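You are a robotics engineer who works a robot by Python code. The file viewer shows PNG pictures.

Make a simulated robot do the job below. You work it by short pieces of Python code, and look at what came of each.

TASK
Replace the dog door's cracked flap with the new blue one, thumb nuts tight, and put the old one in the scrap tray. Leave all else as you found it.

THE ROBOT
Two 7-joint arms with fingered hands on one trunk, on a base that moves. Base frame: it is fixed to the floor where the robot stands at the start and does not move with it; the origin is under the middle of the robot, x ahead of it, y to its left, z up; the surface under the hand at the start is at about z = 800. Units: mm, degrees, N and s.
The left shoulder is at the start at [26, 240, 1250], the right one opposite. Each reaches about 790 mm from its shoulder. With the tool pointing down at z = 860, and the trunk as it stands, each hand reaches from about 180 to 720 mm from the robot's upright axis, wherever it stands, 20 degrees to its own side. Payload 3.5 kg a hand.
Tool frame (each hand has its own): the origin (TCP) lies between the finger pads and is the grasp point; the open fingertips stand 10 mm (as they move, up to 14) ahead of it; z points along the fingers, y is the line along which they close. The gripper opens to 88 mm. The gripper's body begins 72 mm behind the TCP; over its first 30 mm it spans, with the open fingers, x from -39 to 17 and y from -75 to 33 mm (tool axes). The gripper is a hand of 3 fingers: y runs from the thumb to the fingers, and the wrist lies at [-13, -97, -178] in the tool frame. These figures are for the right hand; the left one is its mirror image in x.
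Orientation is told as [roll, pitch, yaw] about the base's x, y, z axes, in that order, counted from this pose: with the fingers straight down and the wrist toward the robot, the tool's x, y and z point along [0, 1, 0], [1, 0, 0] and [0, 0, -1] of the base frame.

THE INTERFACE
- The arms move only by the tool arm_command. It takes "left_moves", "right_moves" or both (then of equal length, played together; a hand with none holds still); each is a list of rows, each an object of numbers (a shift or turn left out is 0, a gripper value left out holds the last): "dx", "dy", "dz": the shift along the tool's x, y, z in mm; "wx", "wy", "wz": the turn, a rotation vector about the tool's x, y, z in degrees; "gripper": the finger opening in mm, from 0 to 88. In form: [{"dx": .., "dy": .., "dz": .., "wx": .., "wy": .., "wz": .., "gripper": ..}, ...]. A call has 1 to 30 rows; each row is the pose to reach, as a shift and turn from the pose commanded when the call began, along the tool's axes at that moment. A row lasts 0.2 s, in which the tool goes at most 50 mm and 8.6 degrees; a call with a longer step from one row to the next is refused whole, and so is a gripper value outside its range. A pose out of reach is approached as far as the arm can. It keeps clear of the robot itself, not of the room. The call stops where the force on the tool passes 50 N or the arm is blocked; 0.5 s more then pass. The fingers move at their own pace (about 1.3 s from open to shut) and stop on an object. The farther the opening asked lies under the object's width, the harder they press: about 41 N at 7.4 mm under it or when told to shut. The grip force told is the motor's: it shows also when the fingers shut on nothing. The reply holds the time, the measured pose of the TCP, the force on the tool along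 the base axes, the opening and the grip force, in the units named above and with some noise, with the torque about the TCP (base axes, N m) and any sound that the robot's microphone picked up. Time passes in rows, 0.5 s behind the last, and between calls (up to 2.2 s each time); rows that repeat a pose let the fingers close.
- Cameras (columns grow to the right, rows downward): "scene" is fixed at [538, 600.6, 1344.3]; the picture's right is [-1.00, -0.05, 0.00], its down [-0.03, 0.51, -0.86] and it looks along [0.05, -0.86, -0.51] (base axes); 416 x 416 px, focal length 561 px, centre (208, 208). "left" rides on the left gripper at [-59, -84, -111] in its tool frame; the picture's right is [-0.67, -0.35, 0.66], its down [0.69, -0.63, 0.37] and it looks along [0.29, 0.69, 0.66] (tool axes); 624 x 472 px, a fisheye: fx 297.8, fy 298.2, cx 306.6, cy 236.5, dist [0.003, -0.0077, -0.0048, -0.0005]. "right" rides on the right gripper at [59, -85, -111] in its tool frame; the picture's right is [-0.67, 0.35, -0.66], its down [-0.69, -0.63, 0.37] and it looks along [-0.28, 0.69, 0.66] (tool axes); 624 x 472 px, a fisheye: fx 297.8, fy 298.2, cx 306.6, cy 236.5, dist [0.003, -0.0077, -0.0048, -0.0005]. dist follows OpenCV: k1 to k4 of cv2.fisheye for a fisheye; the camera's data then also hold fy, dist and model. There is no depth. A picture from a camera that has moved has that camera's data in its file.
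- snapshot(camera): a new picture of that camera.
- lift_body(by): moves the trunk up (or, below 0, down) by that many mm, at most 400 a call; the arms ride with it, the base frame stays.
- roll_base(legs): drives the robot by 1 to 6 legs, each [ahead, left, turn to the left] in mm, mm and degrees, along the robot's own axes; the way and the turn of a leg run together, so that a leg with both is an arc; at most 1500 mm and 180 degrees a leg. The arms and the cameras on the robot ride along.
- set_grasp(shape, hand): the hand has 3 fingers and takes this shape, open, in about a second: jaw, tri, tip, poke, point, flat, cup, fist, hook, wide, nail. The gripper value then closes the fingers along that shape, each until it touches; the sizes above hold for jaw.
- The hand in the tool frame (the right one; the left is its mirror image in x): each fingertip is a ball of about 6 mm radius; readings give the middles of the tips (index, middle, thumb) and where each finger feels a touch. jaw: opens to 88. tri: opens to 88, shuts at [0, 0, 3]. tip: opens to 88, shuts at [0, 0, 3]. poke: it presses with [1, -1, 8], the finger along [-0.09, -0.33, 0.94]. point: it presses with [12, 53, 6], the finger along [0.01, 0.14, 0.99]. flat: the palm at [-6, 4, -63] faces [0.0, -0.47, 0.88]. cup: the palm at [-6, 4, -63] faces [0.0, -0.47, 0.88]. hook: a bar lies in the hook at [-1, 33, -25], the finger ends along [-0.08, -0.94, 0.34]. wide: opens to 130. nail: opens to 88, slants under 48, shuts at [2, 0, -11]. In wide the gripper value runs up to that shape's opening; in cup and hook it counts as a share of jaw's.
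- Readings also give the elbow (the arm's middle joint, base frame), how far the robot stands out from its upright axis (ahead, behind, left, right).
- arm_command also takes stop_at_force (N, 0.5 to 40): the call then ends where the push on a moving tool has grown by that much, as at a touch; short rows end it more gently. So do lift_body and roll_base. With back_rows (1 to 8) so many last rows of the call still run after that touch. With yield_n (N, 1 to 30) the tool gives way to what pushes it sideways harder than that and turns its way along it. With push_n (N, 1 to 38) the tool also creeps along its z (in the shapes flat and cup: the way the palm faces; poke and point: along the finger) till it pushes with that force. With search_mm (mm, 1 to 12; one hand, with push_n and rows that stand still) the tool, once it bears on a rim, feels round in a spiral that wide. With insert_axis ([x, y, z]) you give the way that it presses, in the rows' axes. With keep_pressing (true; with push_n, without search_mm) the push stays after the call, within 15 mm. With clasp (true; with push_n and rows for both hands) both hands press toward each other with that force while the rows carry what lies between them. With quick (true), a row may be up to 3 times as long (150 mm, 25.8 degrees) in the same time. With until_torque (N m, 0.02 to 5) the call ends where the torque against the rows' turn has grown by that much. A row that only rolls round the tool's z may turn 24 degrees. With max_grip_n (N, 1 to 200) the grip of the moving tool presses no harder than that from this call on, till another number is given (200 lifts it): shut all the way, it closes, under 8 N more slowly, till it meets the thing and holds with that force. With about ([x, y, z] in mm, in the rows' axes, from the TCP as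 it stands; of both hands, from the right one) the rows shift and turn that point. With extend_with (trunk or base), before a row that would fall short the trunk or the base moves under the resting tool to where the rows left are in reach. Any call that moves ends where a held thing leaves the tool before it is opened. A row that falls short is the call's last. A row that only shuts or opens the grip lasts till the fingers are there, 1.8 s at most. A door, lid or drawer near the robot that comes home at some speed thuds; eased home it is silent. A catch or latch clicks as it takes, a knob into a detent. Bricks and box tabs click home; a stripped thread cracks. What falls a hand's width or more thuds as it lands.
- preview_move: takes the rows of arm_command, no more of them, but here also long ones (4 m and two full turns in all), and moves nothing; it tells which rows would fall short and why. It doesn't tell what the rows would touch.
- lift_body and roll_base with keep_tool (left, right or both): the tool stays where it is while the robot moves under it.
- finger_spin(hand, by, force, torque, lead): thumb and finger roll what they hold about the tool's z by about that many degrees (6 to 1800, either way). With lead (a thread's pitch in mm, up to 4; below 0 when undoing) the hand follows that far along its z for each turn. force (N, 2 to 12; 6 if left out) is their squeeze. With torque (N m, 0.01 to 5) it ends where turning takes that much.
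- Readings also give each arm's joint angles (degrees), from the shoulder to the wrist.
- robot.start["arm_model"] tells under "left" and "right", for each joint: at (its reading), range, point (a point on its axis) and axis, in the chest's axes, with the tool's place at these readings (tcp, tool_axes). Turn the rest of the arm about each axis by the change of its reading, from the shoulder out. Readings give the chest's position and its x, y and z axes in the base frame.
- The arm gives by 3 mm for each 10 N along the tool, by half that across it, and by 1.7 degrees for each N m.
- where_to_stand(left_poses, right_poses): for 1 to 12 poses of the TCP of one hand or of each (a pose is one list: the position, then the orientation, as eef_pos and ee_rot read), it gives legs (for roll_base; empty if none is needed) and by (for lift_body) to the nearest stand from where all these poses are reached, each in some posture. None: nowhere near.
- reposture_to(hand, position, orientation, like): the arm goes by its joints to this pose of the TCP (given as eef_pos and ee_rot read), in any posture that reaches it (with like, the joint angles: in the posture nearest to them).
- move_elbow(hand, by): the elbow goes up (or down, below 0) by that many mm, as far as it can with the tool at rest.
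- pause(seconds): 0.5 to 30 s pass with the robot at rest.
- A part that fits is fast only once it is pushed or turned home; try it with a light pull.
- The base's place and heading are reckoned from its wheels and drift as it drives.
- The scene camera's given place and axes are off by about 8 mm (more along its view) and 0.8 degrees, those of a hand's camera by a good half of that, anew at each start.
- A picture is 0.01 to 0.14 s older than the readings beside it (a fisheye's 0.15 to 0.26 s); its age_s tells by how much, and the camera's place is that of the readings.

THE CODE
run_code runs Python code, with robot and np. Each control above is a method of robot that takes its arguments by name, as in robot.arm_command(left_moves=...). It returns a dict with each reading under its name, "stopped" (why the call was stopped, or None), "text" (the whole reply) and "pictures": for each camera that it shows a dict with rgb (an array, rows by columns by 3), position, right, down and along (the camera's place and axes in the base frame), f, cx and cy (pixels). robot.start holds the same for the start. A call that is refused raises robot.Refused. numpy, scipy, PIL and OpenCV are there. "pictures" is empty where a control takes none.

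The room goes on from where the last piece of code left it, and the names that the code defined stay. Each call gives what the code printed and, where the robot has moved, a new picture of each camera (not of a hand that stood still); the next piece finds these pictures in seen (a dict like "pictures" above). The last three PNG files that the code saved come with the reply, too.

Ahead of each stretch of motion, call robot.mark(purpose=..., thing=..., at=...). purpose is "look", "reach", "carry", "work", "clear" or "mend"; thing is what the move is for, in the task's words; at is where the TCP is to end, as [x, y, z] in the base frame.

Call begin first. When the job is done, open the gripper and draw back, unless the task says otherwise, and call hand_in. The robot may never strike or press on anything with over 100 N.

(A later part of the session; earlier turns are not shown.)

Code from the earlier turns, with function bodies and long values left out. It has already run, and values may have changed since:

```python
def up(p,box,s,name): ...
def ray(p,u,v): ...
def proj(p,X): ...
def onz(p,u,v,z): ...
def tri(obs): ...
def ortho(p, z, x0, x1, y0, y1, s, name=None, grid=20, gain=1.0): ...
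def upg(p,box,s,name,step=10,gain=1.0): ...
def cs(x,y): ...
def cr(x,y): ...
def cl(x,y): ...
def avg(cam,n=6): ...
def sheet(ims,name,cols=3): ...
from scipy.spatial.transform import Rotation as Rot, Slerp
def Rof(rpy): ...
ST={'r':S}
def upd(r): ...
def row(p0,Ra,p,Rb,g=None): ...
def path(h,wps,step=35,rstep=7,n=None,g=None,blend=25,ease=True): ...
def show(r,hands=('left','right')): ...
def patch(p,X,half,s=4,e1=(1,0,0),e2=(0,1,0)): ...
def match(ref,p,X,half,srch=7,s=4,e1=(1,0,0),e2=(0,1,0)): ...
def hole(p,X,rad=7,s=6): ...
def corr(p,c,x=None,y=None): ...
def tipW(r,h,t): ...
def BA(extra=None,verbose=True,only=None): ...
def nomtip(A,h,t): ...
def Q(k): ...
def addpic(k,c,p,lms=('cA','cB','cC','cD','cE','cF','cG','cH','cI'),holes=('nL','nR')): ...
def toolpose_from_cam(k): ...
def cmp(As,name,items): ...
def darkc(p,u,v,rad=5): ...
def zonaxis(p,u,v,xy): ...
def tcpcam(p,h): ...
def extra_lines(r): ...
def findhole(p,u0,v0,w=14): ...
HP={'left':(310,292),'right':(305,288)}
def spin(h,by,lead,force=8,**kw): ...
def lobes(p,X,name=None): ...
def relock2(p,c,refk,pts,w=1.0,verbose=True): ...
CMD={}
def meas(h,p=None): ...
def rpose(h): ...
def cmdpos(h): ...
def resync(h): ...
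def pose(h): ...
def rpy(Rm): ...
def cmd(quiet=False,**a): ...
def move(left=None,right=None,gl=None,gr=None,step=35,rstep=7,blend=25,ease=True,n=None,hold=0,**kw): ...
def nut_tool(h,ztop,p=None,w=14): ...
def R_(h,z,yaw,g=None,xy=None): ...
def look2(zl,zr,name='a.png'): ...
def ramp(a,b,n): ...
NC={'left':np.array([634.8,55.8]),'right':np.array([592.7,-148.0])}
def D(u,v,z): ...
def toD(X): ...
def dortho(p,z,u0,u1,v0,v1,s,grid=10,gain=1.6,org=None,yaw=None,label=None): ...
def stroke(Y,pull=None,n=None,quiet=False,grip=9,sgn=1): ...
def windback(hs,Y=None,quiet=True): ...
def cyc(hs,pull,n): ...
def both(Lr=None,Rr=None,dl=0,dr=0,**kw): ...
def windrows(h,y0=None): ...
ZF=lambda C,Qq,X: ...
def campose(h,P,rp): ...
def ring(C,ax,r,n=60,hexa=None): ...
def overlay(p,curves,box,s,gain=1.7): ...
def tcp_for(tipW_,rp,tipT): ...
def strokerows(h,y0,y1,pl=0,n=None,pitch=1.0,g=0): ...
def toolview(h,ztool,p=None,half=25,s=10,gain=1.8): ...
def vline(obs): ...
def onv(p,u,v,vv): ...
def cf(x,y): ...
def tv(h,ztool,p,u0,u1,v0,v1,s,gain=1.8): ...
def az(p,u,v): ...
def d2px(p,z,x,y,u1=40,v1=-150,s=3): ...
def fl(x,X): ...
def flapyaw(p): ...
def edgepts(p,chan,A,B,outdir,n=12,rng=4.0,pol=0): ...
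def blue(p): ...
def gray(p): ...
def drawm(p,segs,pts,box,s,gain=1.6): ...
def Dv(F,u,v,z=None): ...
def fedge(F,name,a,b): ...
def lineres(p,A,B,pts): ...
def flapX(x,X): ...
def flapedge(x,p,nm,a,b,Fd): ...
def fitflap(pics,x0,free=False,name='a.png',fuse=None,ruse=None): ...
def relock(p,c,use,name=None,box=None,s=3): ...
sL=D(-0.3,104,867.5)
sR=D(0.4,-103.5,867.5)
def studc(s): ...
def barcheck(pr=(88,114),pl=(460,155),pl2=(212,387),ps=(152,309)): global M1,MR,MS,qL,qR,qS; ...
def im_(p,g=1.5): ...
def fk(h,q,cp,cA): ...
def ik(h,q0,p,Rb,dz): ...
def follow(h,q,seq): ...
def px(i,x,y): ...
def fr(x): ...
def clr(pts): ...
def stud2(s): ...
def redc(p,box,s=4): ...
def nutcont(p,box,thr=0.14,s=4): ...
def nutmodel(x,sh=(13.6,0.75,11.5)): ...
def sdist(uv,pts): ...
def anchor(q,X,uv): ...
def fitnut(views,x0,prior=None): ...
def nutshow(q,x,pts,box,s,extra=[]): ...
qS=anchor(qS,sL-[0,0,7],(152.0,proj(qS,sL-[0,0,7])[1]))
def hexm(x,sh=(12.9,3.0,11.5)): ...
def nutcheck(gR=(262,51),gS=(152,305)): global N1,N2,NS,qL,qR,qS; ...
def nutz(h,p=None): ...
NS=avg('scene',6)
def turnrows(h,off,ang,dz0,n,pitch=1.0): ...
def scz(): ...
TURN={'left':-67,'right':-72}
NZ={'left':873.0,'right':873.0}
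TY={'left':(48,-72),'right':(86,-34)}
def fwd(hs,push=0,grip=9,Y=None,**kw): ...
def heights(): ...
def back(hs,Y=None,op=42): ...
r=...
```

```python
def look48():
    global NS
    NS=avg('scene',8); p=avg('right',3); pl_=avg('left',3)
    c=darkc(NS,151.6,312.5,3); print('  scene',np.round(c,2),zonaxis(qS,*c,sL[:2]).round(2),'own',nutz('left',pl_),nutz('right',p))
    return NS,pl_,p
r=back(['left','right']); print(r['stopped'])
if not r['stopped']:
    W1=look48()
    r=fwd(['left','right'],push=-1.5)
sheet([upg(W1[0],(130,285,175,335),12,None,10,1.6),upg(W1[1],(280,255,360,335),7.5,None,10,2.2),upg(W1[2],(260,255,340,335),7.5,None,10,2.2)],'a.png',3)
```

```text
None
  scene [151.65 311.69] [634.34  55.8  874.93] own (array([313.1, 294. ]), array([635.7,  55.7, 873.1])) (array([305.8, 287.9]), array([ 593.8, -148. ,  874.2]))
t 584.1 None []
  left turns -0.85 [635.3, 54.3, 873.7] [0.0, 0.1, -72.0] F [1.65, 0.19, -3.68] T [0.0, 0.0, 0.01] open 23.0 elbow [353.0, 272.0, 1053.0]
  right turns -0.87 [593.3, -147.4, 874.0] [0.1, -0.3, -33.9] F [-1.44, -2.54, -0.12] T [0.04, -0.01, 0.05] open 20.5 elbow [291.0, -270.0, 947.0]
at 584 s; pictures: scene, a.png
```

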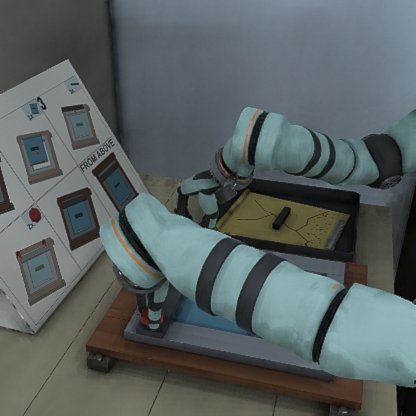

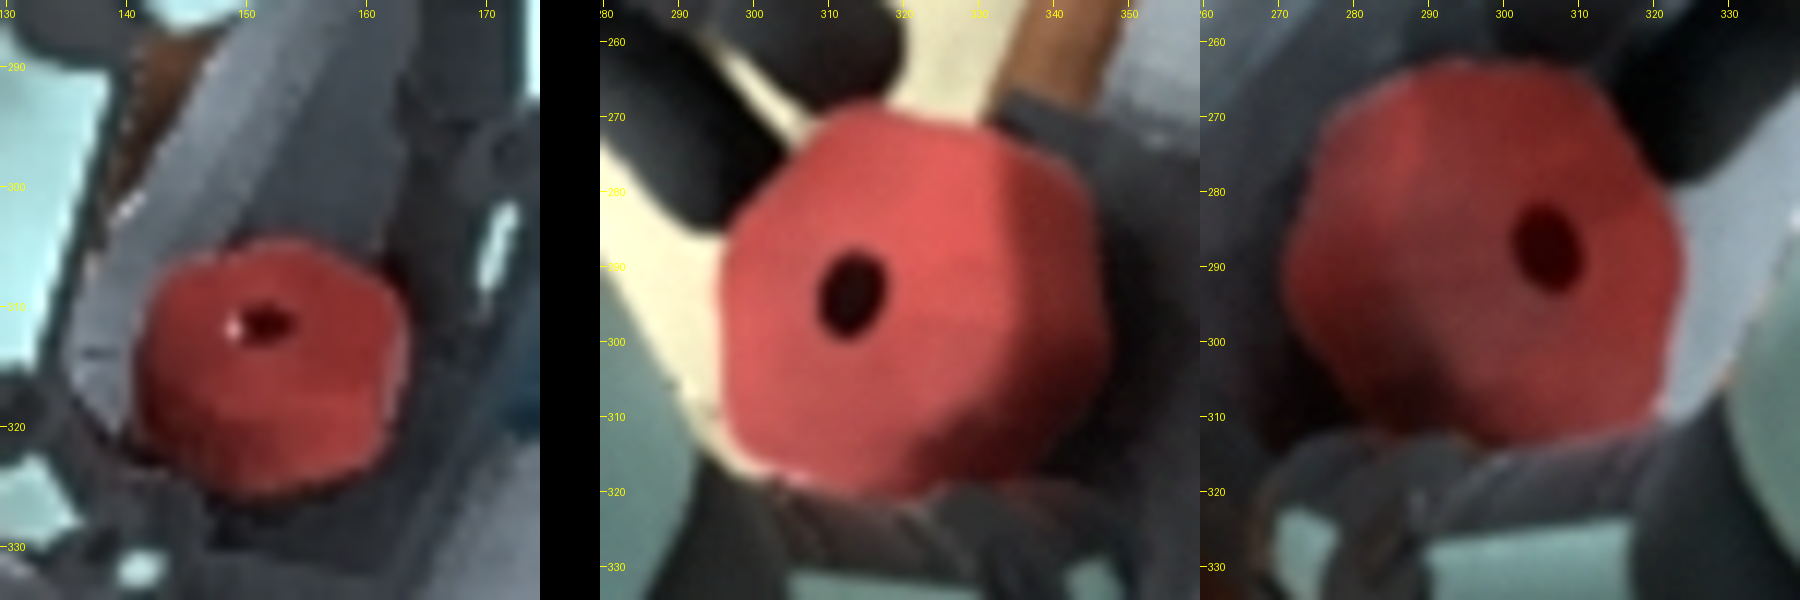

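```python
print(nutz('right'))
N2=avg('left',6); N1=avg('right',4)
qL,im=relock(N2,'left',[('iL',-150,-25,1),('oL',-120,-25,1),('iR',-190,-25,1),('oR',-150,-25,1),('oF',-60,80,1)],box=(280,0,624,360),s=2)
uv=proj(qL,[*sR[:2],875]); c=darkc(N2,*uv,3); print(uv,c,zonaxis(qL,*c,sR[:2]).round(1))
X=zonaxis(qL,*c,sR[:2])
sheet([im,overlay(qL,[ring(np.array([*sR[:2],853.5]),[0,0,1],9),ring(np.array([*sR[:2],875.5]),[0,0,1],14)],(295,50,355,105),12,2.5),upg(N1,(260,255,340,335),7.5,None,10,2.2)],'a.png',2)
```

```text
(array([303.8, 288.5]), array([ 593.3, -147.6,  876. ]))
left [-1.02  0.03  0.65  0.1   0.06 -0.09] n [('iL', 8, np.float64(-0.07)), ('oL', 8, np.float64(-0.08)), ('iR', 8, np.float64(0.15)), ('oR', 8, np.float64(0.15)), ('oF', 7, np.float64(0.02))]
[316.25854969  70.82383482] (np.float64(316.65003476295595), np.float64(71.26406385180812)) [ 593.3 -147.5  874.4]
at 584 s; pictures: a.png
```

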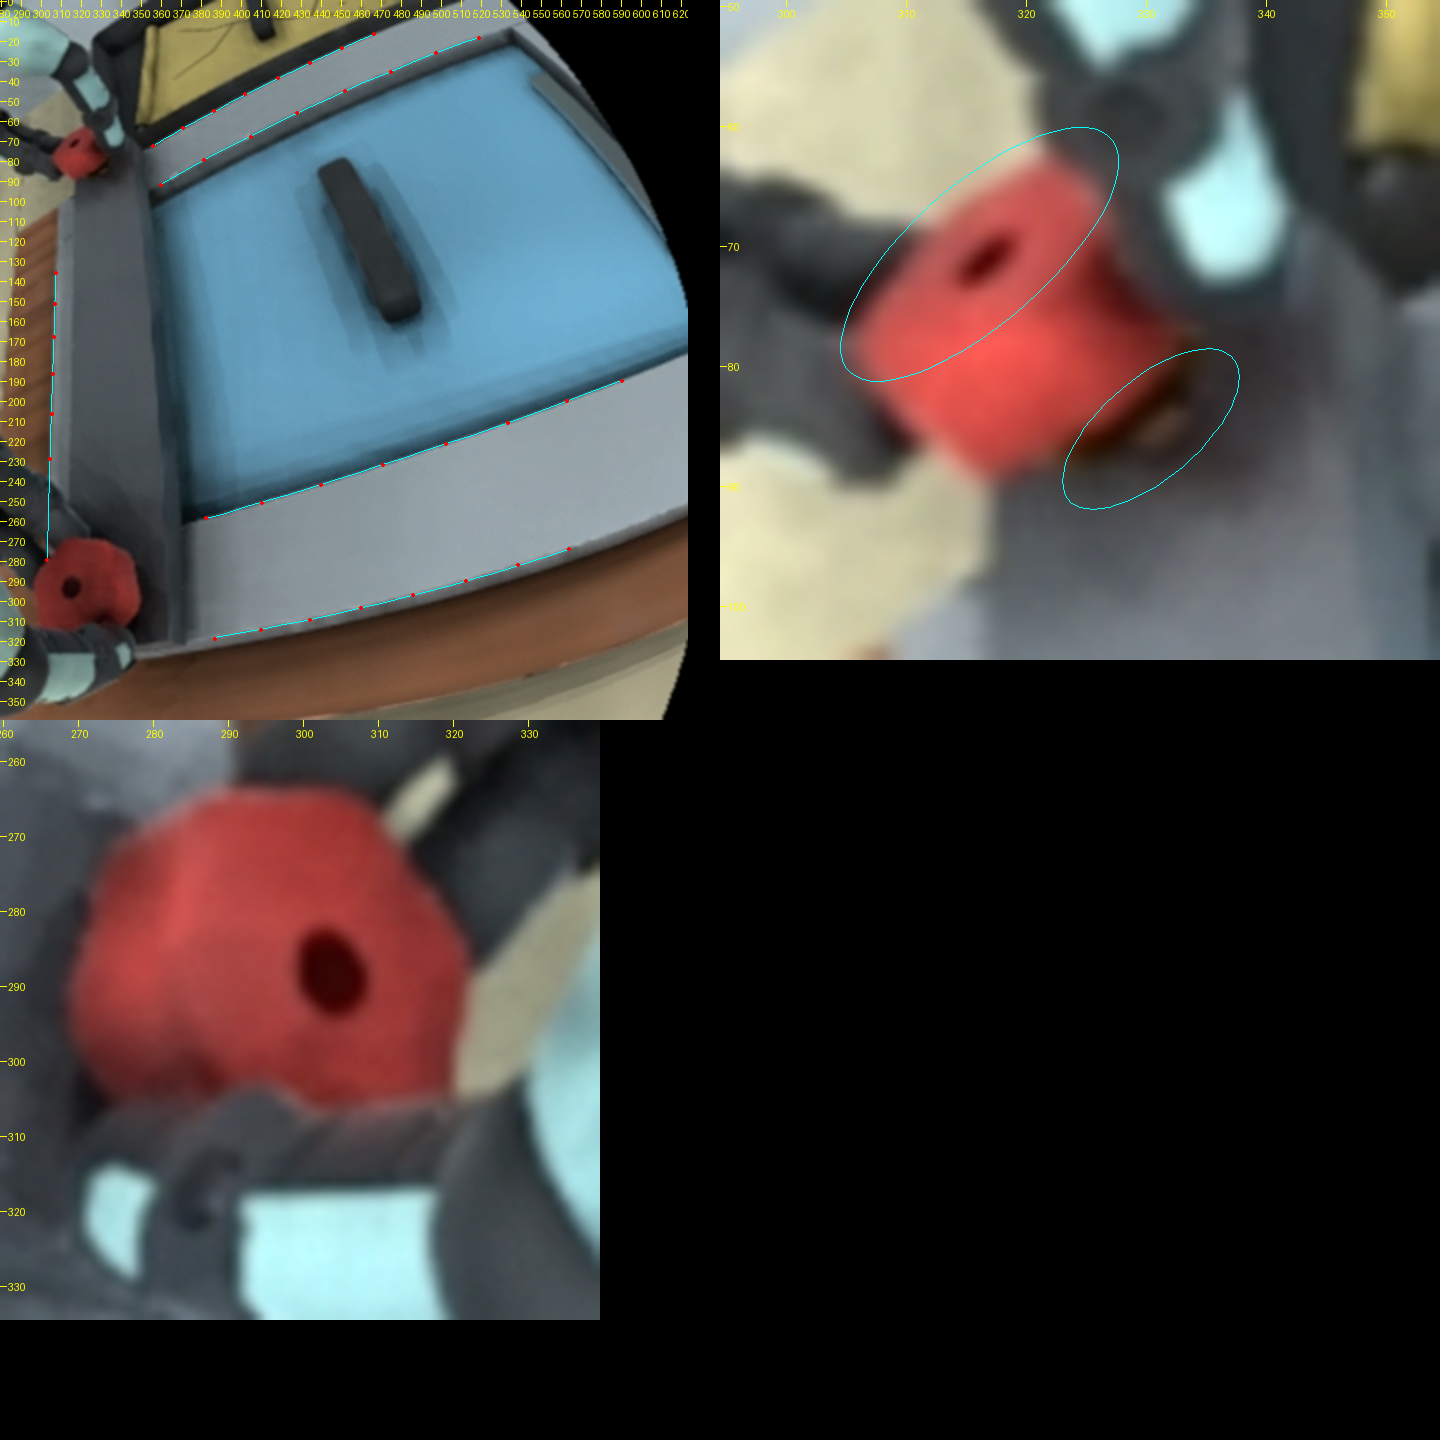

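```python
def rz():
    p=avg('left',4)
    import io,contextlib
    with contextlib.redirect_stdout(io.StringIO()): q,_=relock(p,'left',[('iL',-150,-25,1),('oL',-120,-25,1),('iR',-190,-25,1),('oR',-150,-25,1),('oF',-60,80,1)])
    uv=proj(q,[*sR[:2],875.3+TURN['right']/360]); c=darkc(p,*uv,3); return zonaxis(q,*c,sR[:2]).round(1)
def lz():
    p=avg('scene',8); uv=proj(qS,[*sL[:2],875.6+TURN['left']/360]); c=darkc(p,*uv,3); return zonaxis(qS,*c,sL[:2]).round(1)
def cycles(n,push=0.4,**kw):
    for i in range(n):
        r=back(['left','right'])
        if r['stopped']: print('back',r['stopped']); return r
        print('left nut',lz())
        r=fwd(['left','right'],push=push,**kw); print('right nut',rz())
        if r['stopped'] or max(np.linalg.norm(r[h+'_mean force']) for h in ('left','right'))>9 or max(abs(r[h+'_wrist_torque'][2]) for h in ('left','right'))>0.12: return r
    return r
r=cycles(4)
```

```text
left nut [634.6  55.8 874.7]
t 594.0 None []
  left turns -1.19 [636.0, 55.2, 873.2] [-0.1, -0.1, -72.3] F [0.31, -2.39, 0.11] T [0.0, 0.02, 0.04] open 21.6 elbow [353.0, 276.0, 1053.0]
  right turns -1.2 [593.3, -149.7, 873.5] [-0.3, -0.2, -33.8] F [0.54, 1.52, 0.11] T [0.0, -0.01, 0.04] open 23.9 elbow [297.0, -276.0, 953.0]
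right nut [ 593.1 -147.6  874. ]
left nut [634.2  55.8 874.5]
t 604.1 None []
  left turns -1.52 [635.6, 55.2, 871.6] [-0.1, 0.2, -71.9] F [0.71, -3.2, 0.23] T [0.0, 0.03, 0.02] open 21.6 elbow [354.0, 280.0, 1061.0]
  right turns -1.53 [593.1, -149.7, 873.0] [-0.1, -0.4, -34.1] F [-1.53, -0.31, 0.11] T [0.04, -0.02, -0.03] open 22.5 elbow [300.0, -286.0, 958.0]
right nut [ 593.3 -147.6  873.7]
left nut [634.4  55.8 874.2]
t 614.6 None []
  left turns -1.85 [634.3, 56.2, 871.2] [-0.1, -0.1, -72.0] F [1.11, -1.99, -0.39] T [0.0, -0.01, 0.01] open 22.3 elbow [353.0, 280.0, 1062.0]
  right turns -1.87 [592.8, -149.1, 871.3] [0.0, -0.3, -33.9] F [-0.38, -0.01, 2.06] T [0.0, -0.04, 0.02] open 23.4 elbow [303.0, -295.0, 969.0]
right nut [ 592.7 -147.7  873.4]
left nut [634.3  55.8 874.1]
t 624.9 None []
  left turns -2.19 [634.8, 54.9, 871.9] [-0.1, 0.1, -71.8] F [1.22, -2.49, 1.58] T [-0.07, -0.02, 0.03] open 20.6 elbow [355.0, 284.0, 1058.0]
  right turns -2.2 [592.9, -148.8, 871.5] [0.1, -0.2, -33.8] F [-0.25, 0.08, 1.81] T [0.02, 0.0, 0.01] open 23.6 elbow [310.0, -307.0, 978.0]
right nut [ 593.4 -147.5  873.1]
at 625 s; pictures: scene, right
```

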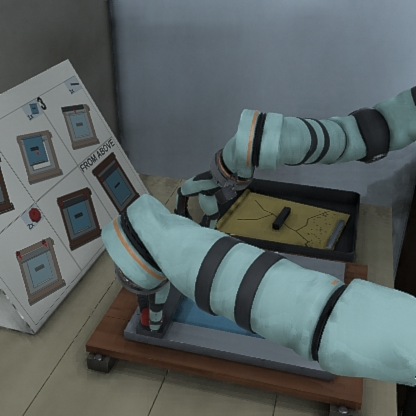

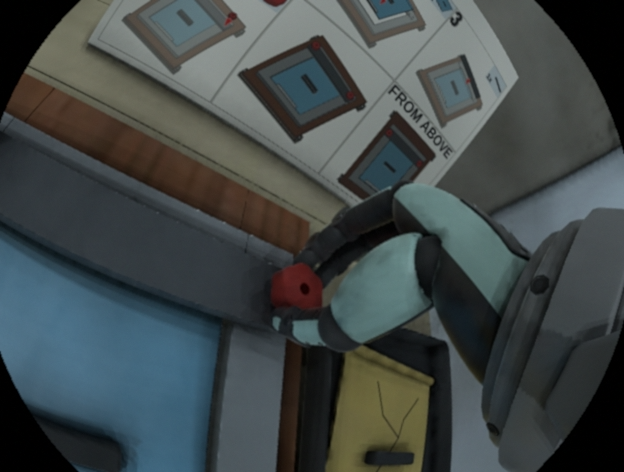

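```python
for uv in ((150,175),(180,179),(215,183),(365,203),(392,206)): print(uv,toD(onz(qS,*uv,800)))
r=ST['r']; print('elbow now',toD(np.array(r['right_elbow'])))
q=np.array(r['right_joint angles']); cp_=np.array(r['chest position']); cA_=np.array(r['chest axes']).T
for y in np.linspace(-34,86,13)[1:]:
    q,pts,e=ik('right',q,np.array([*NC['right'],871.]),Rof([0,0,y]),0)
    if y in (26,56,86): print(y,'elbow',pts[3].round(0),toD(pts[3]),'wrist',toD(pts[5]))
```

```text
(150, 175) [ 188.  -393.8  800. ]
(180, 179) [ 120.3 -393.9  800. ]
(215, 183) [  44.2 -397.   800. ]
(365, 203) [-263.1 -397.3  800. ]
(392, 206) [-314.7 -399.9  800. ]
elbow now [-245.3 -317.1  978.2]
26.0 elbow [ 293. -383. 1005.] [-246.6 -395.  1005.5] wrist [ -69.1 -173.2 1048.8]
56.0 elbow [ 301. -376. 1011.] [-239.8 -385.8 1011. ] wrist [ -25.3 -198.5 1048.8]
86.0 elbow [ 328. -339. 1027.] [-220.9 -344.8 1026.5] wrist [  25.3 -198.4 1048.8]
at 625 s; pictures: none, as the robot has not moved
```

```python
r=cmd(left_moves=[dict(gripper=42)],right_moves=[dict(gripper=42)],quiet=True)
keep=CMD['right']; r=upd(robot.move_elbow(hand='right',by=-40)); CMD['right']=None; print(r['right_elbow'],r['right_eef_pos'],r['stopped'])
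def back(hs,Y=None,op=42):
    a={}; Y=Y or TY
    for h in hs:
        pc,Rc=pose(h); e=np.array(rpy(Rc)); y0=Y[h][0]; n=max(int(np.ceil(abs(y0-e[2])/13.5)),2); tgt=np.array([*NC[h],NZ[h]])
        rows=([dict(gripper=op)] if ST['r'][h+'_opening']<35 else [])+([row(pc,Rc,tgt,Rof([0,0,e[2]]),op)] if np.linalg.norm(pc-tgt)>0.6 or np.hypot(e[0],e[1])>.2 else [])+[row(pc,Rc,tgt,Rof([0,0,y]),op) for y in ramp(e[2],y0,n)]
        rows[-1]['gripper']=36.; a[h+'_moves']=rows
    m=max(len(v) for v in a.values())
    for k in a: a[k]+=[a[k][-1]]*(m-len(a[k]))
    return cmd(quiet=True,**a)
r=cycles(4,push=0.2)
```

```text
[284.8, -262.8, 941.2] [592.7, -147.4, 871.5] None
left nut [634.5  55.8 873.6]
t 635.1 None []
  left turns -2.52 [633.7, 55.7, 870.1] [0.0, -0.1, -72.2] F [1.53, -2.44, -0.15] T [0.0, 0.03, 0.01] open 21.2 elbow [357.0, 283.0, 1066.0]
  right turns -2.53 [592.4, -149.3, 871.2] [-0.1, -0.4, -34.0] F [-2.02, -2.02, 1.81] T [0.0, 0.04, 0.06] open 19.4 elbow [286.0, -263.0, 945.0]
right nut [ 592.9 -147.6  872.8]
left nut [634.6  55.8 873. ]
t 644.6 None []
  left turns -2.85 [635.3, 55.6, 871.5] [-0.1, -0.1, -72.2] F [-0.34, -2.6, 0.04] T [-0.04, 0.0, 0.04] open 23.5 elbow [356.0, 281.0, 1067.0]
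  right turns -2.87 [593.3, -148.1, 870.8] [-0.3, -0.4, -34.2] F [2.27, -1.87, 0.91] T [0.03, -0.01, 0.02] open 21.9 elbow [291.0, -271.0, 951.0]
right nut [ 593.1 -147.6  872.6]
left nut [634.3  55.8 872.8]
t 653.9 None []
  left turns -3.19 [635.1, 55.1, 871.3] [0.0, -0.1, -72.1] F [0.15, -4.31, 0.07] T [-0.04, 0.01, 0.02] open 21.4 elbow [354.0, 284.0, 1068.0]
  right turns -3.2 [592.5, -149.1, 870.9] [-0.1, -0.2, -34.2] F [3.1, -0.74, 0.11] T [0.01, -0.06, 0.02] open 22.1 elbow [294.0, -281.0, 956.0]
right nut [ 593.1 -147.6  871.9]
left nut [634.4  55.8 872.6]
t 663.0 None []
  left turns -3.52 [635.9, 54.9, 870.6] [0.0, -0.1, -71.8] F [-0.83, 0.12, 0.73] T [-0.03, -0.02, 0.06] open 22.0 elbow [360.0, 283.0, 1070.0]
  right turns -3.53 [592.0, -148.8, 869.7] [-0.3, -0.3, -34.0] F [2.56, 0.04, 2.0] T [0.02, 0.0, 0.03] open 20.9 elbow [299.0, -289.0, 965.0]
right nut [ 593.6 -147.5  871.7]
at 663 s; pictures: scene
```

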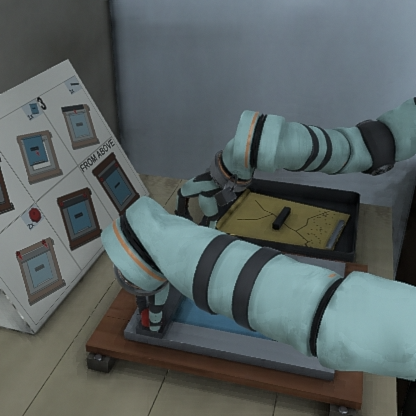

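```python
r=back(['left','right']); print('left nut',lz(),r['stopped'])
T0=dict(TURN)
if not r['stopped']:
    r=fwd(['left','right'],push=0,grip=12,until_torque=0.17)
    for h in ('left','right'): TURN[h]=T0[h]+r[h+'_ee_rot'][2]-TY[h][0]
    print(TURN,NZ); print(extra_lines(r))
```

```text
left nut [634.3  55.8 872.5] None
t 672.2 None []
  left turns -3.85 [635.0, 55.1, 869.5] [0.0, -0.2, -71.8] F [0.21, 0.35, -0.52] T [0.02, -0.02, 0.0] open 21.5 elbow [360.0, 285.0, 1075.0]
  right turns -3.87 [594.0, -148.5, 869.7] [-0.1, -0.3, -34.0] F [-0.06, 0.24, 1.59] T [0.01, 0.0, 0.05] open 21.3 elbow [304.0, -303.0, 979.0]
{'left': -1386.8, 'right': -1392.0} {'left': 869.7733333333338, 'right': 869.7733333333338}
['left_touch: [[-3.3, 15.1, 3.4], [6.9, 13.6, 2.3], [1.1, -12.5, 2.7]]', 'right_touch: [[4.7, 15.0, 3.0], [-7.2, 13.4, 2.7], [-1.3, -15.0, 2.0]]', "left joints allow a turn about the tool's z of: [10.0, -140.0]", "right joints allow a turn about the tool's z of: [70.0, -150.0]", 'stops so far: 2']
at 672 s; pictures: scene
```

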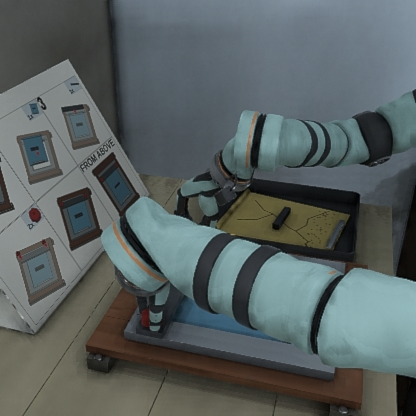

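```python
print('right nut',rz())
NZ={'left':869.9,'right':869.9}
r=back(['left','right']); print('left nut',lz(),r['stopped'],r['right_elbow'])
T0=dict(TURN); G0={h:avg(h,3) for h in ('left','right')}
if not r['stopped']:
    r=fwd(['left','right'],push=0,grip=14,until_torque=0.17)
    for h in ('left','right'): TURN[h]=T0[h]+r[h+'_ee_rot'][2]-TY[h][0]
    print(TURN,NZ); print(extra_lines(r))
    G1_={h:avg(h,3) for h in ('left','right')}
    sheet([upg(G['left'],(280,255,360,335),7,None,10,2.2) for G in (G0,G1_)]+[upg(G['right'],(260,255,340,335),7,None,10,2.2) for G in (G0,G1_)],'a.png',2)
```

```text
right nut [ 593.1 -147.6  871.5]
left nut [634.6  55.8 871.9] None [322.6, -347.1, 1031.6]
t 682.3 None []
  left turns -4.19 [635.7, 55.3, 869.9] [-0.1, 0.2, -71.7] F [-0.09, -0.63, 0.3] T [-0.01, 0.0, 0.12] open 21.3 elbow [361.0, 282.0, 1080.0]
  right turns -4.2 [592.1, -147.8, 870.4] [-0.1, -0.5, -34.0] F [3.41, 0.6, 2.12] T [-0.01, 0.03, 0.1] open 21.1 elbow [311.0, -310.0, 987.0]
{'left': -1506.5, 'right': -1512.0} {'left': 869.6066666666667, 'right': 869.6066666666667}
['left_touch: [[-3.8, 14.4, 4.2], [6.9, 13.4, 3.4], [-0.3, -13.6, 1.5]]', 'right_touch: [[4.1, 14.7, 2.2], [-8.1, 12.8, 2.7], [0.3, -14.2, 1.9]]', "left joints allow a turn about the tool's z of: [10.0, -140.0]", "right joints allow a turn about the tool's z of: [70.0, -150.0]", 'stops so far: 2']
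at 682 s; pictures: scene, a.png
```

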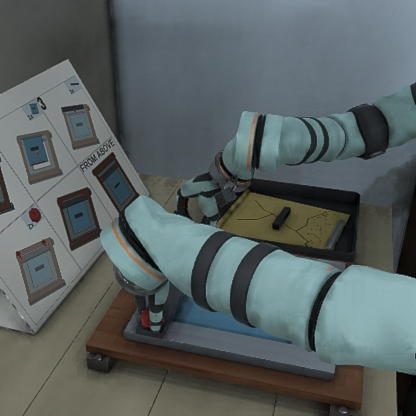

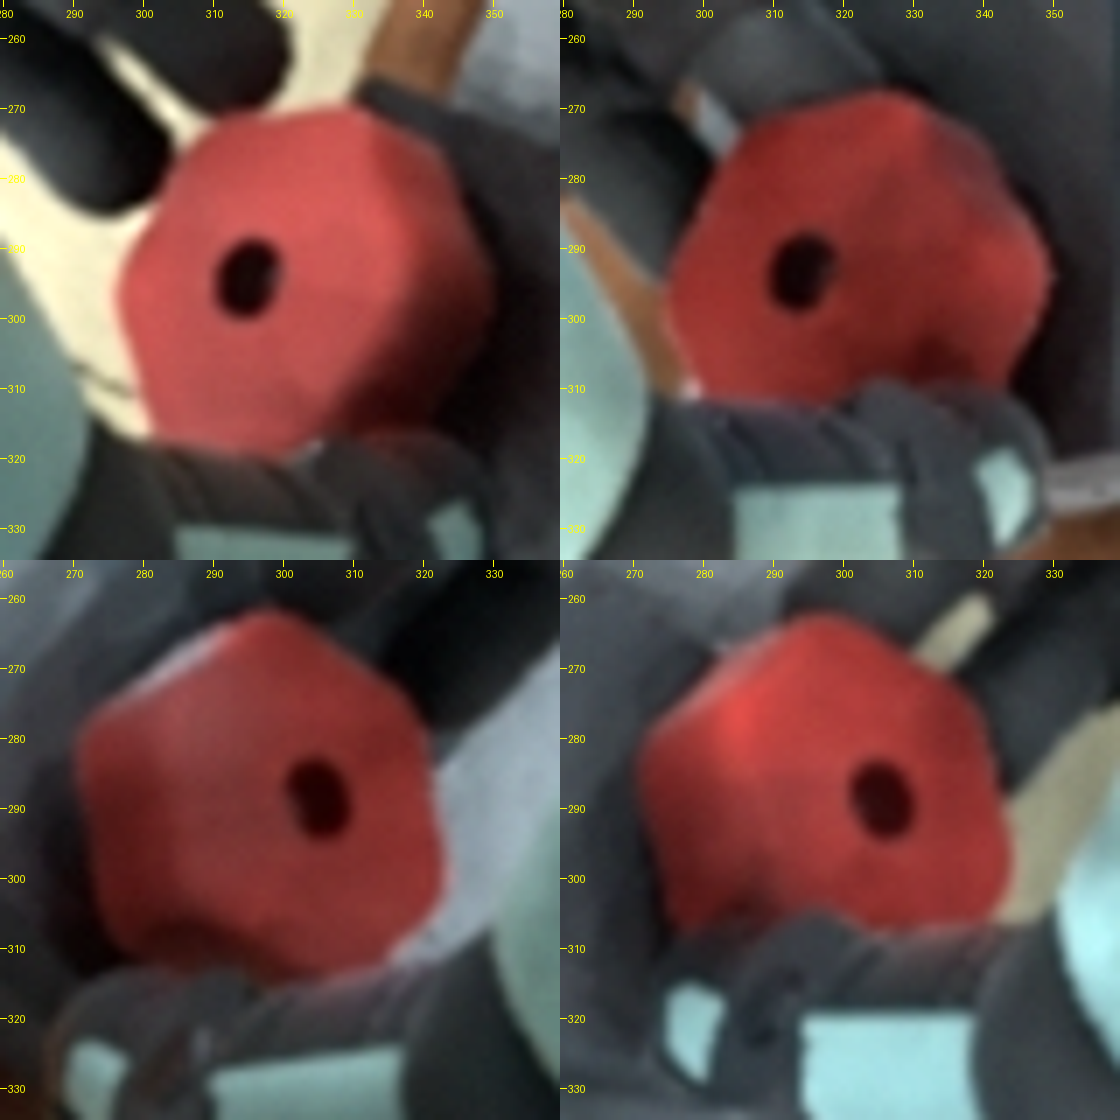

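```python
r=cmd(left_moves=[dict(gripper=42)],right_moves=[dict(gripper=42)],quiet=True)
r=upd(robot.move_elbow(hand='right',by=-45)); CMD['right']=None; print(r['right_elbow'],r['stopped'])
NZ={'left':869.7,'right':869.7}
YY={'left':28.,'right':66.}
r=back(['left','right'],Y={h:(YY[h],0) for h in YY}); print('left nut',lz(),r['stopped'])
def tq(n=12):
    rs=[robot.snapshot(camera='scene') for _ in range(n)]
    if 'left_wrist_torque' not in rs[0]: return None
    return {h:(np.mean([q[h+'_wrist_torque'] for q in rs],0).round(3).tolist(),np.mean([q[h+'_ft_force'] for q in rs],0).round(1).tolist()) for h in ('left','right')}
print('zero',tq())
G0={h:avg(h,3) for h in ('left','right')}
def tighten(hs,ang,grip=30,step=4,close=False,**kw):
    a={}
    for h in hs:
        an=ang[h] if isinstance(ang,dict) else ang; n=int(np.ceil((max(ang.values()) if isinstance(ang,dict) else ang)/step))
        rows=([R_(h,NZ[h],YY[h],0)]*4 if close else [])+[R_(h,NZ[h],y) for y in ramp(YY[h],YY[h]-an,n)]; a[h+'_moves']=rows+[rows[-1]]*2; YY[h]-=an
    r=cmd(max_grip_n=grip,**a,**kw); print(YY,tq())
    G={h:avg(h,3) for h in ('left','right')}
    sheet([upg(g['left'],(280,255,360,335),7,None,10,2.2) for g in (G0,G)]+[upg(g['right'],(260,255,340,335),7,None,10,2.2) for g in (G0,G)],'a.png',2)
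    return r
r=tighten(['left','right'],20,grip=28,close=True)
```

```text
[286.7, -262.9, 942.3] None
left nut [634.6  55.8 871.7] None
zero None
t 689.9 stopped: None
  left [634.9, 53.9, 870.8] [-0.1, 0.1, 8.1] F [-1.66, -5.67, 0.27] T [0.02, 0.0, 0.12] open 17.8 grip 28.5
  right [590.6, -146.8, 869.8] [0.3, -0.3, 46.1] F [-3.29, 6.65, -0.01] T [0.01, 0.0, 0.16] open 18.3 grip 28.2
  | left_touch: [[-9.5, 9.6, 1.6], [7.7, 13.8, 2.8], [-2.3, -13.1, 2.5]]
  | right_touch: [[1.1, 14.5, 2.6], [-8.6, 13.9, 3.1], [-2.3, -14.3, 2.1]]
  | stops so far: 2
{'left': 8.0, 'right': 46.0} None
at 690 s; pictures: scene, right, left, a.png
```

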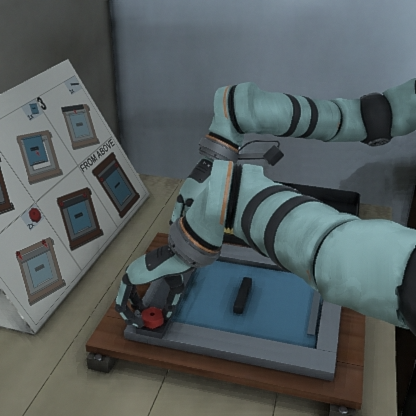

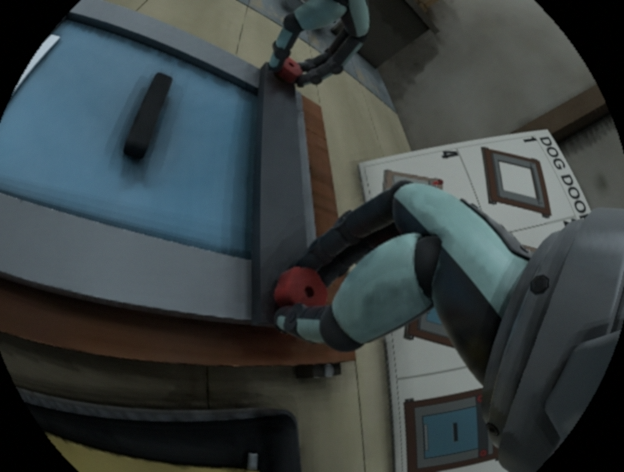

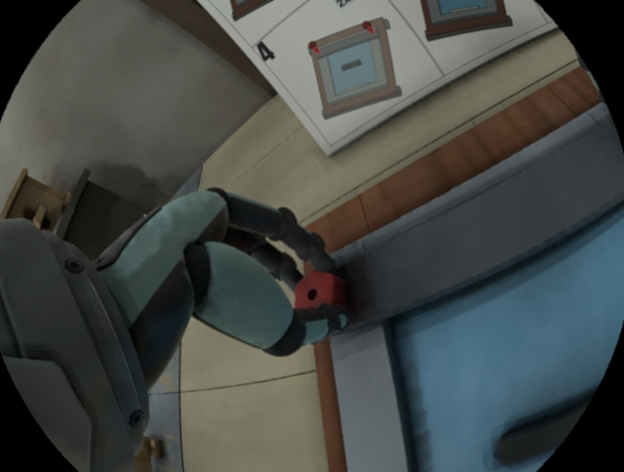

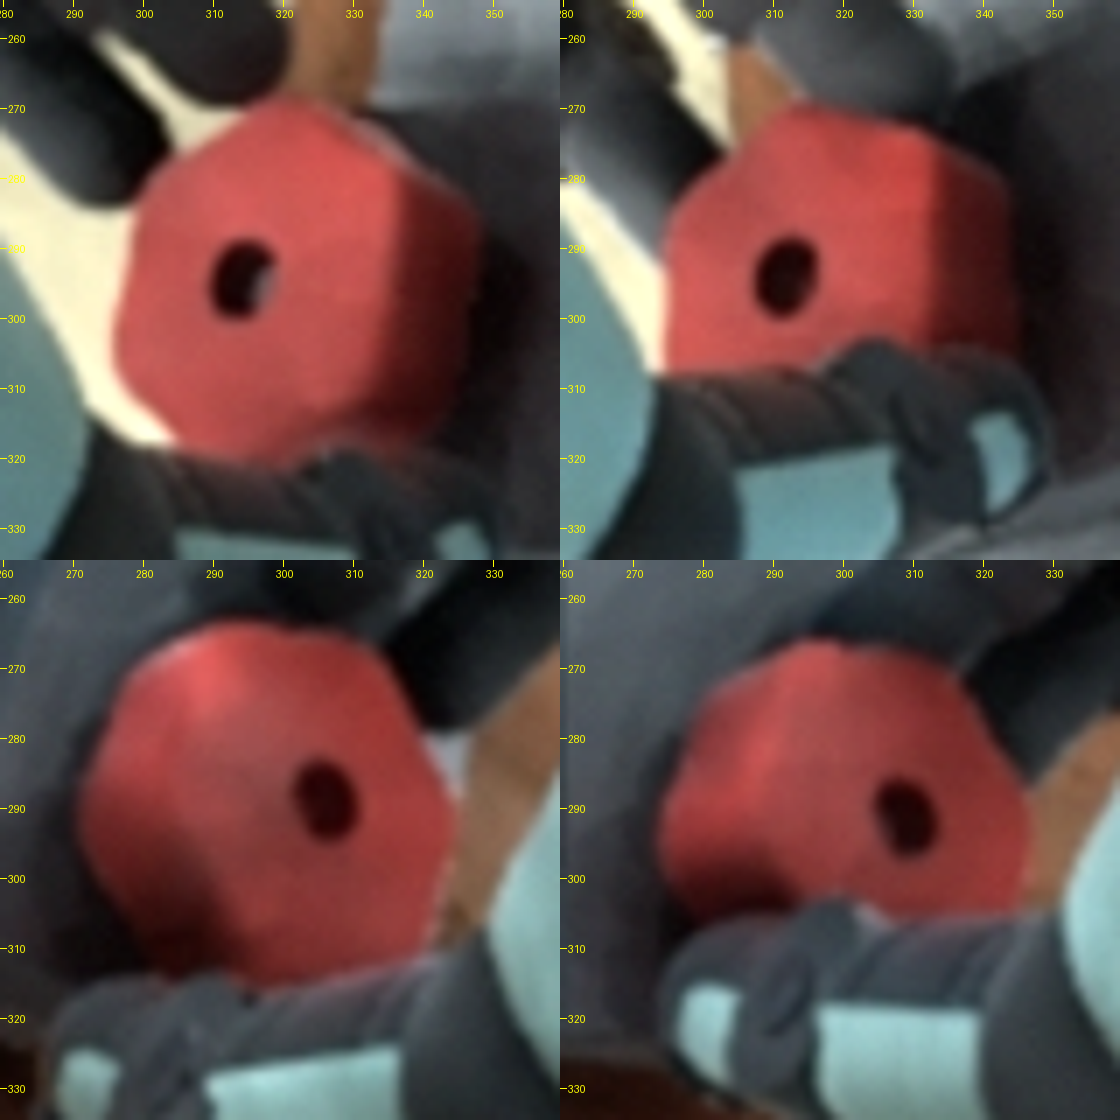

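```python
def nutang(h,p=None,zt=871.5,dbg=False):
    p=p or avg(h,3); q=corr(p,h); c=findhole(p,*HP[h],w=12); X=onz(q,*c,zt)
    box=(int(c[0])-45,int(c[1])-40,int(c[0])+45,int(c[1])+40); pts=nutcont(p,box,0.13)
    best=[]
    for ph in np.arange(0,60,1.):
        M=hexm([*X,0,0,ph],(12.9,4.0,10.8)); d=sdist(proj(q,np.vstack(M[:2])),pts)
        best.append(min(np.sum(np.where(d-o>0,np.minimum((d-o)**2,4),np.minimum((d-o)**2,1.0))) for o in (-.6,-.3,0,.3,.6)))
    ph=int(np.argmin(best))
    if dbg: return ph,overlay(q,hexm([*X,0,0,ph],(12.9,4.0,10.8))[:2],box,5,2.2)
    return ph
ims=[]
for h in ('left','right'):
    for nm,p in (('end of stroke',G1_[h]),('open',G0[h]),('now',None)):
        a,im=nutang(h,p,dbg=True); ims.append(im); print(h,nm,a)
sheet(ims,'a.png',3)
print(ST['r']['left_fingertips'],ST['r']['right_fingertips'])
```

```text
left end of stroke 53
left open 43
left now 46
right end of stroke 15
right open 10
right now 53
[[-11.9, 11.4, 1.5], [9.5, 17.6, 3.0], [-2.5, -15.9, 2.1]] [[2.0, 15.9, 3.0], [-9.5, 15.7, 2.6], [-0.7, -17.5, 1.7]]
at 690 s; pictures: a.png
```

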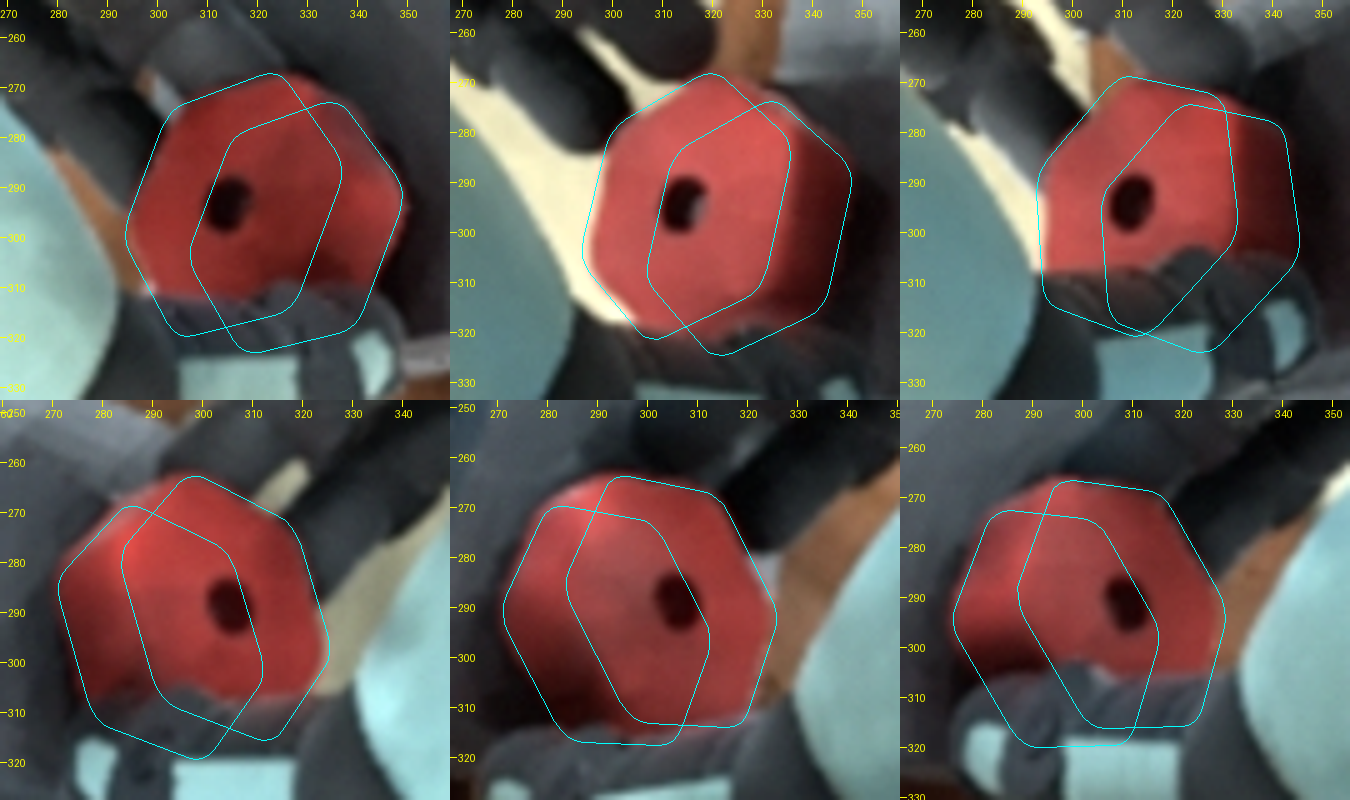

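```python
r=tighten(['left','right'],20,grip=28)
print(r['left_fingertips'],r['right_fingertips'],nutang('left'),nutang('right'))
```

```text
t 691.5 stopped: None
  left [634.8, 50.8, 869.1] [-0.4, 0.0, -11.9] F [3.13, -13.53, -0.24] T [-0.05, -0.06, -0.03] open 19.0 grip 27.6
  right [591.1, -146.3, 868.9] [-0.1, -0.4, 26.3] F [-2.85, 9.01, -0.12] T [0.02, 0.04, 0.18] open 18.3 grip 27.6
  | left_touch: [[0.3, 12.6, 3.0], [7.9, 13.2, 2.8], [-3.0, -11.7, 2.8]]
  | right_touch: [[0.9, 13.7, 2.6], [-8.0, 13.8, 3.4], [-2.6, -14.1, 2.0]]
  | stops so far: 2
{'left': -12.0, 'right': 26.0} None
[[-0.4, 14.9, 2.8], [9.5, 17.6, 3.0], [-4.6, -14.5, 1.8]] [[2.0, 15.9, 3.0], [-9.5, 15.7, 2.6], [-2.2, -17.3, 2.6]] 15 39
at 692 s; pictures: scene, right, left, a.png
```

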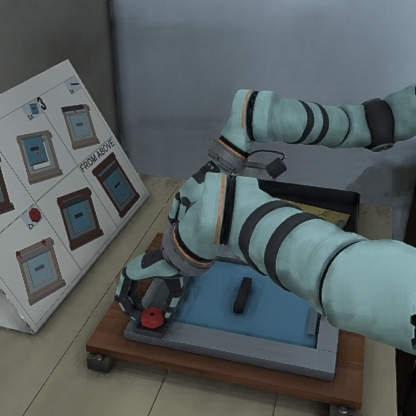

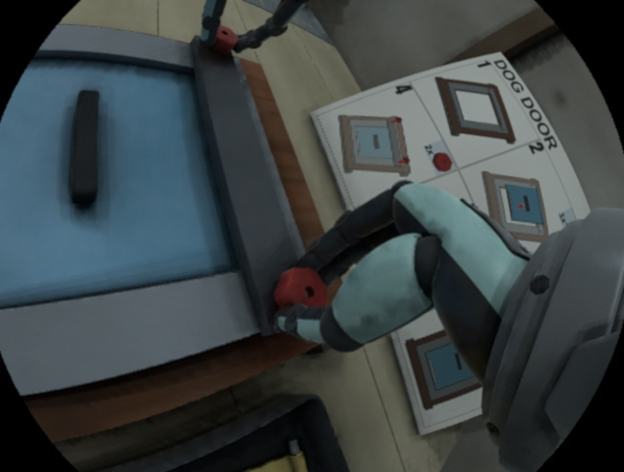

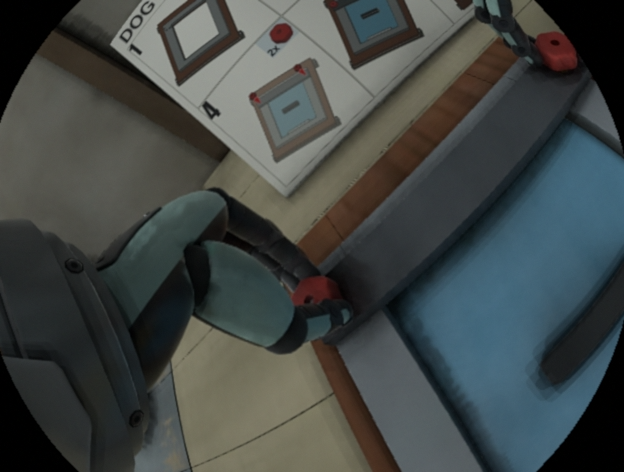

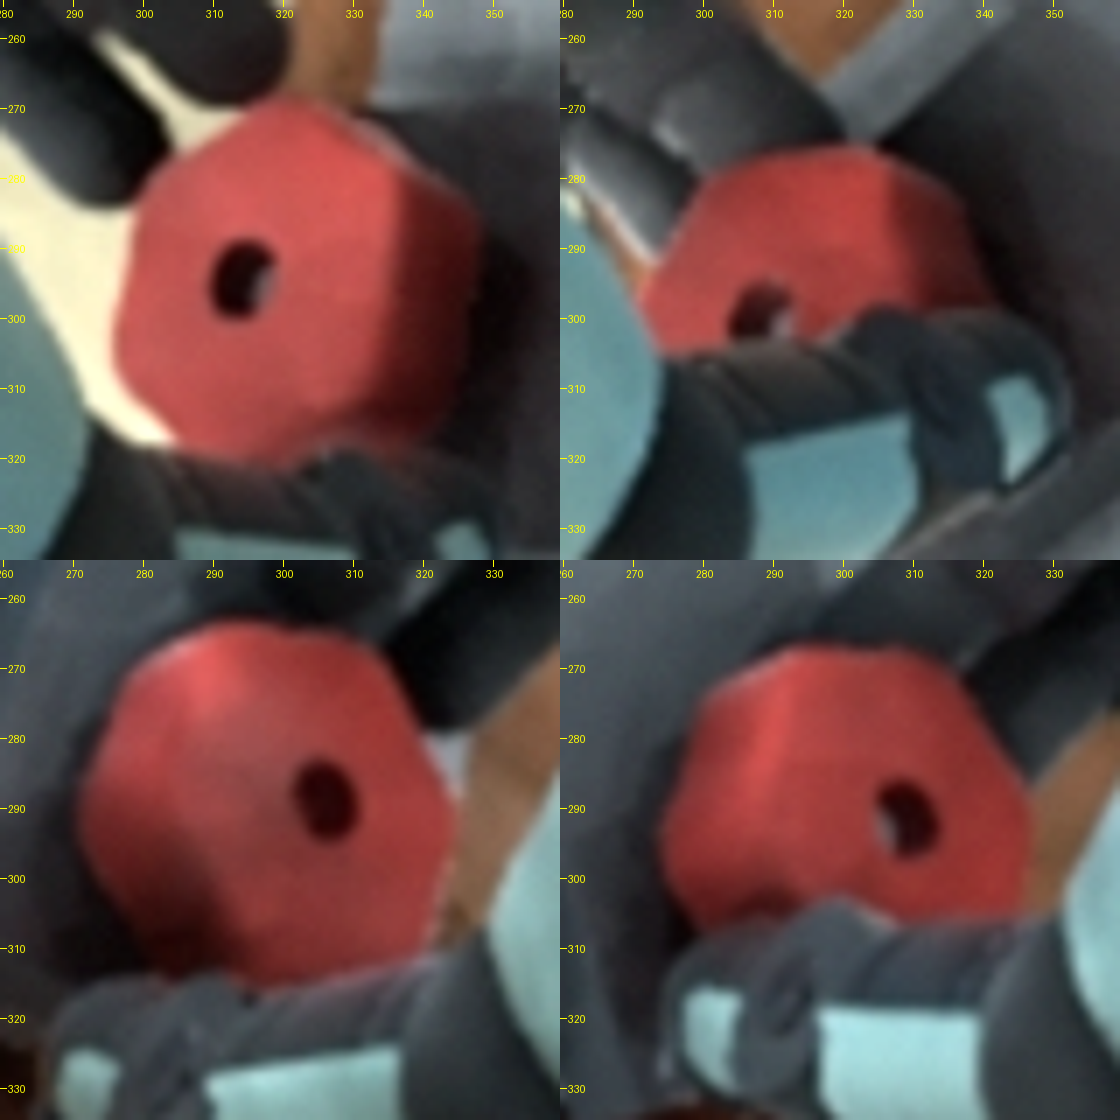

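```python
Lr=[R_('left',NZ['left'],YY['left'],40)]*3+[R_('left',NZ['left'],y,40) for y in ramp(YY['left'],38,5)]; Lr[-1]['gripper']=36.; YY['left']=38.
Rr=[R_('right',NZ['right'],y) for y in ramp(YY['right'],YY['right']-24,7)]; YY['right']-=24; Rr+=[Rr[-1]]*2
r=both(Lr,Rr)
def axT(h,r=None):
    r=r or ST['r']; s=sL if h=='left' else sR; d=(s-np.array(r[h+'_eef_pos']))/1000; F=np.array(r.get(h+'_mean force',r[h+'_ft_force'])); return round(r[h+'_wrist_torque'][2]-(d[0]*F[1]-d[1]*F[0]),3)
aL,iL_=nutang('left',dbg=True); aR,iR_=nutang('right',dbg=True)
print(r['right_fingertips'],'T',axT('right'),'angles',aL,aR); sheet([iL_,iR_],'a.png',2)
```

```text
t 694.7 stopped: None
  left [636.2, 57.0, 870.6] [0.0, -0.2, 38.0] F [-0.5, -0.1, 0.7] T [0.03, -0.01, 0.0] open 35.4 grip 0.1
  right [592.5, -146.0, 869.6] [0.1, -0.1, 2.3] F [1.0, 8.6, 0.2] T [0.03, -0.03, 0.27] open 17.8 grip 27.7
  | right_touch: [[1.5, 14.0, 3.5], [-8.9, 14.6, 3.1], [-3.4, -14.2, 1.4]]
  | stops so far: 2
[[2.0, 15.9, 3.0], [-9.5, 15.7, 2.6], [-2.2, -17.3, 2.6]] T 0.262 angles 38 13
at 695 s; pictures: scene, right, left, a.png
```

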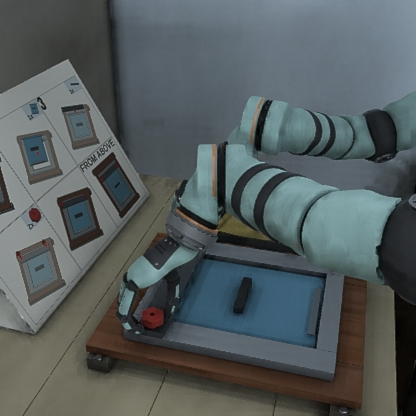

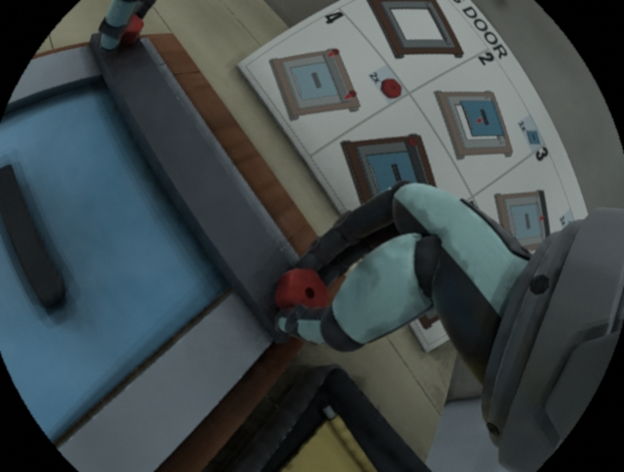

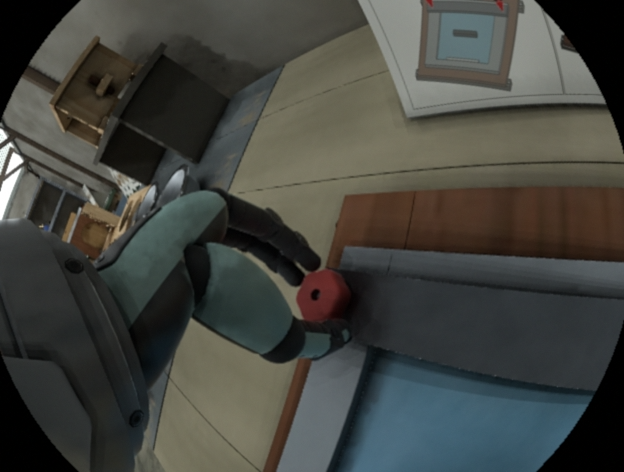

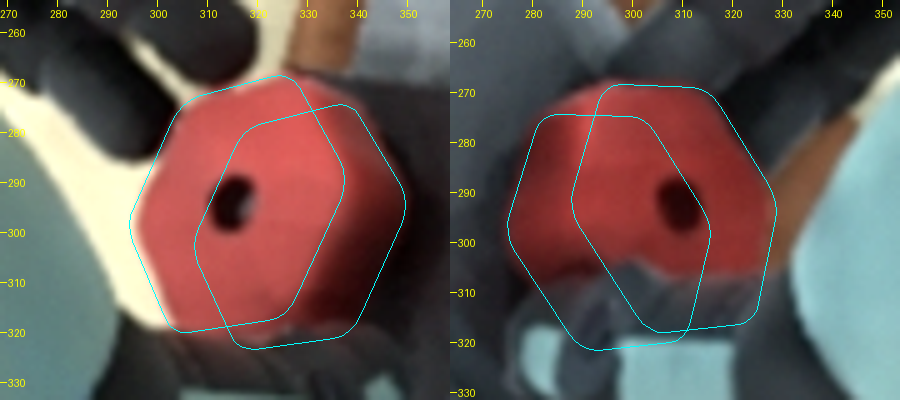

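```python
r=tighten(['right'],26,grip=28)
aR,iR_=nutang('right',dbg=True); print(r['right_fingertips'],'T',axT('right'),'angle',aR); iR_.save('a.png')
```

```text
t 696.6 stopped: None
  right [593.2, -145.7, 869.8] [0.3, -0.3, -23.3] F [7.17, 7.64, 0.05] T [0.01, -0.02, 0.39] open 17.8 grip 27.5
  | right_touch: [[1.1, 14.2, 2.8], [-9.0, 13.8, 2.9], [-2.7, -14.2, 1.9]]
  | stops so far: 2
{'left': 38.0, 'right': -24.0} None
[[2.2, 15.7, 2.7], [-9.5, 15.7, 2.6], [-2.8, -17.0, 2.4]] T 0.376 angle 52
at 697 s; pictures: scene, right, a.png
```

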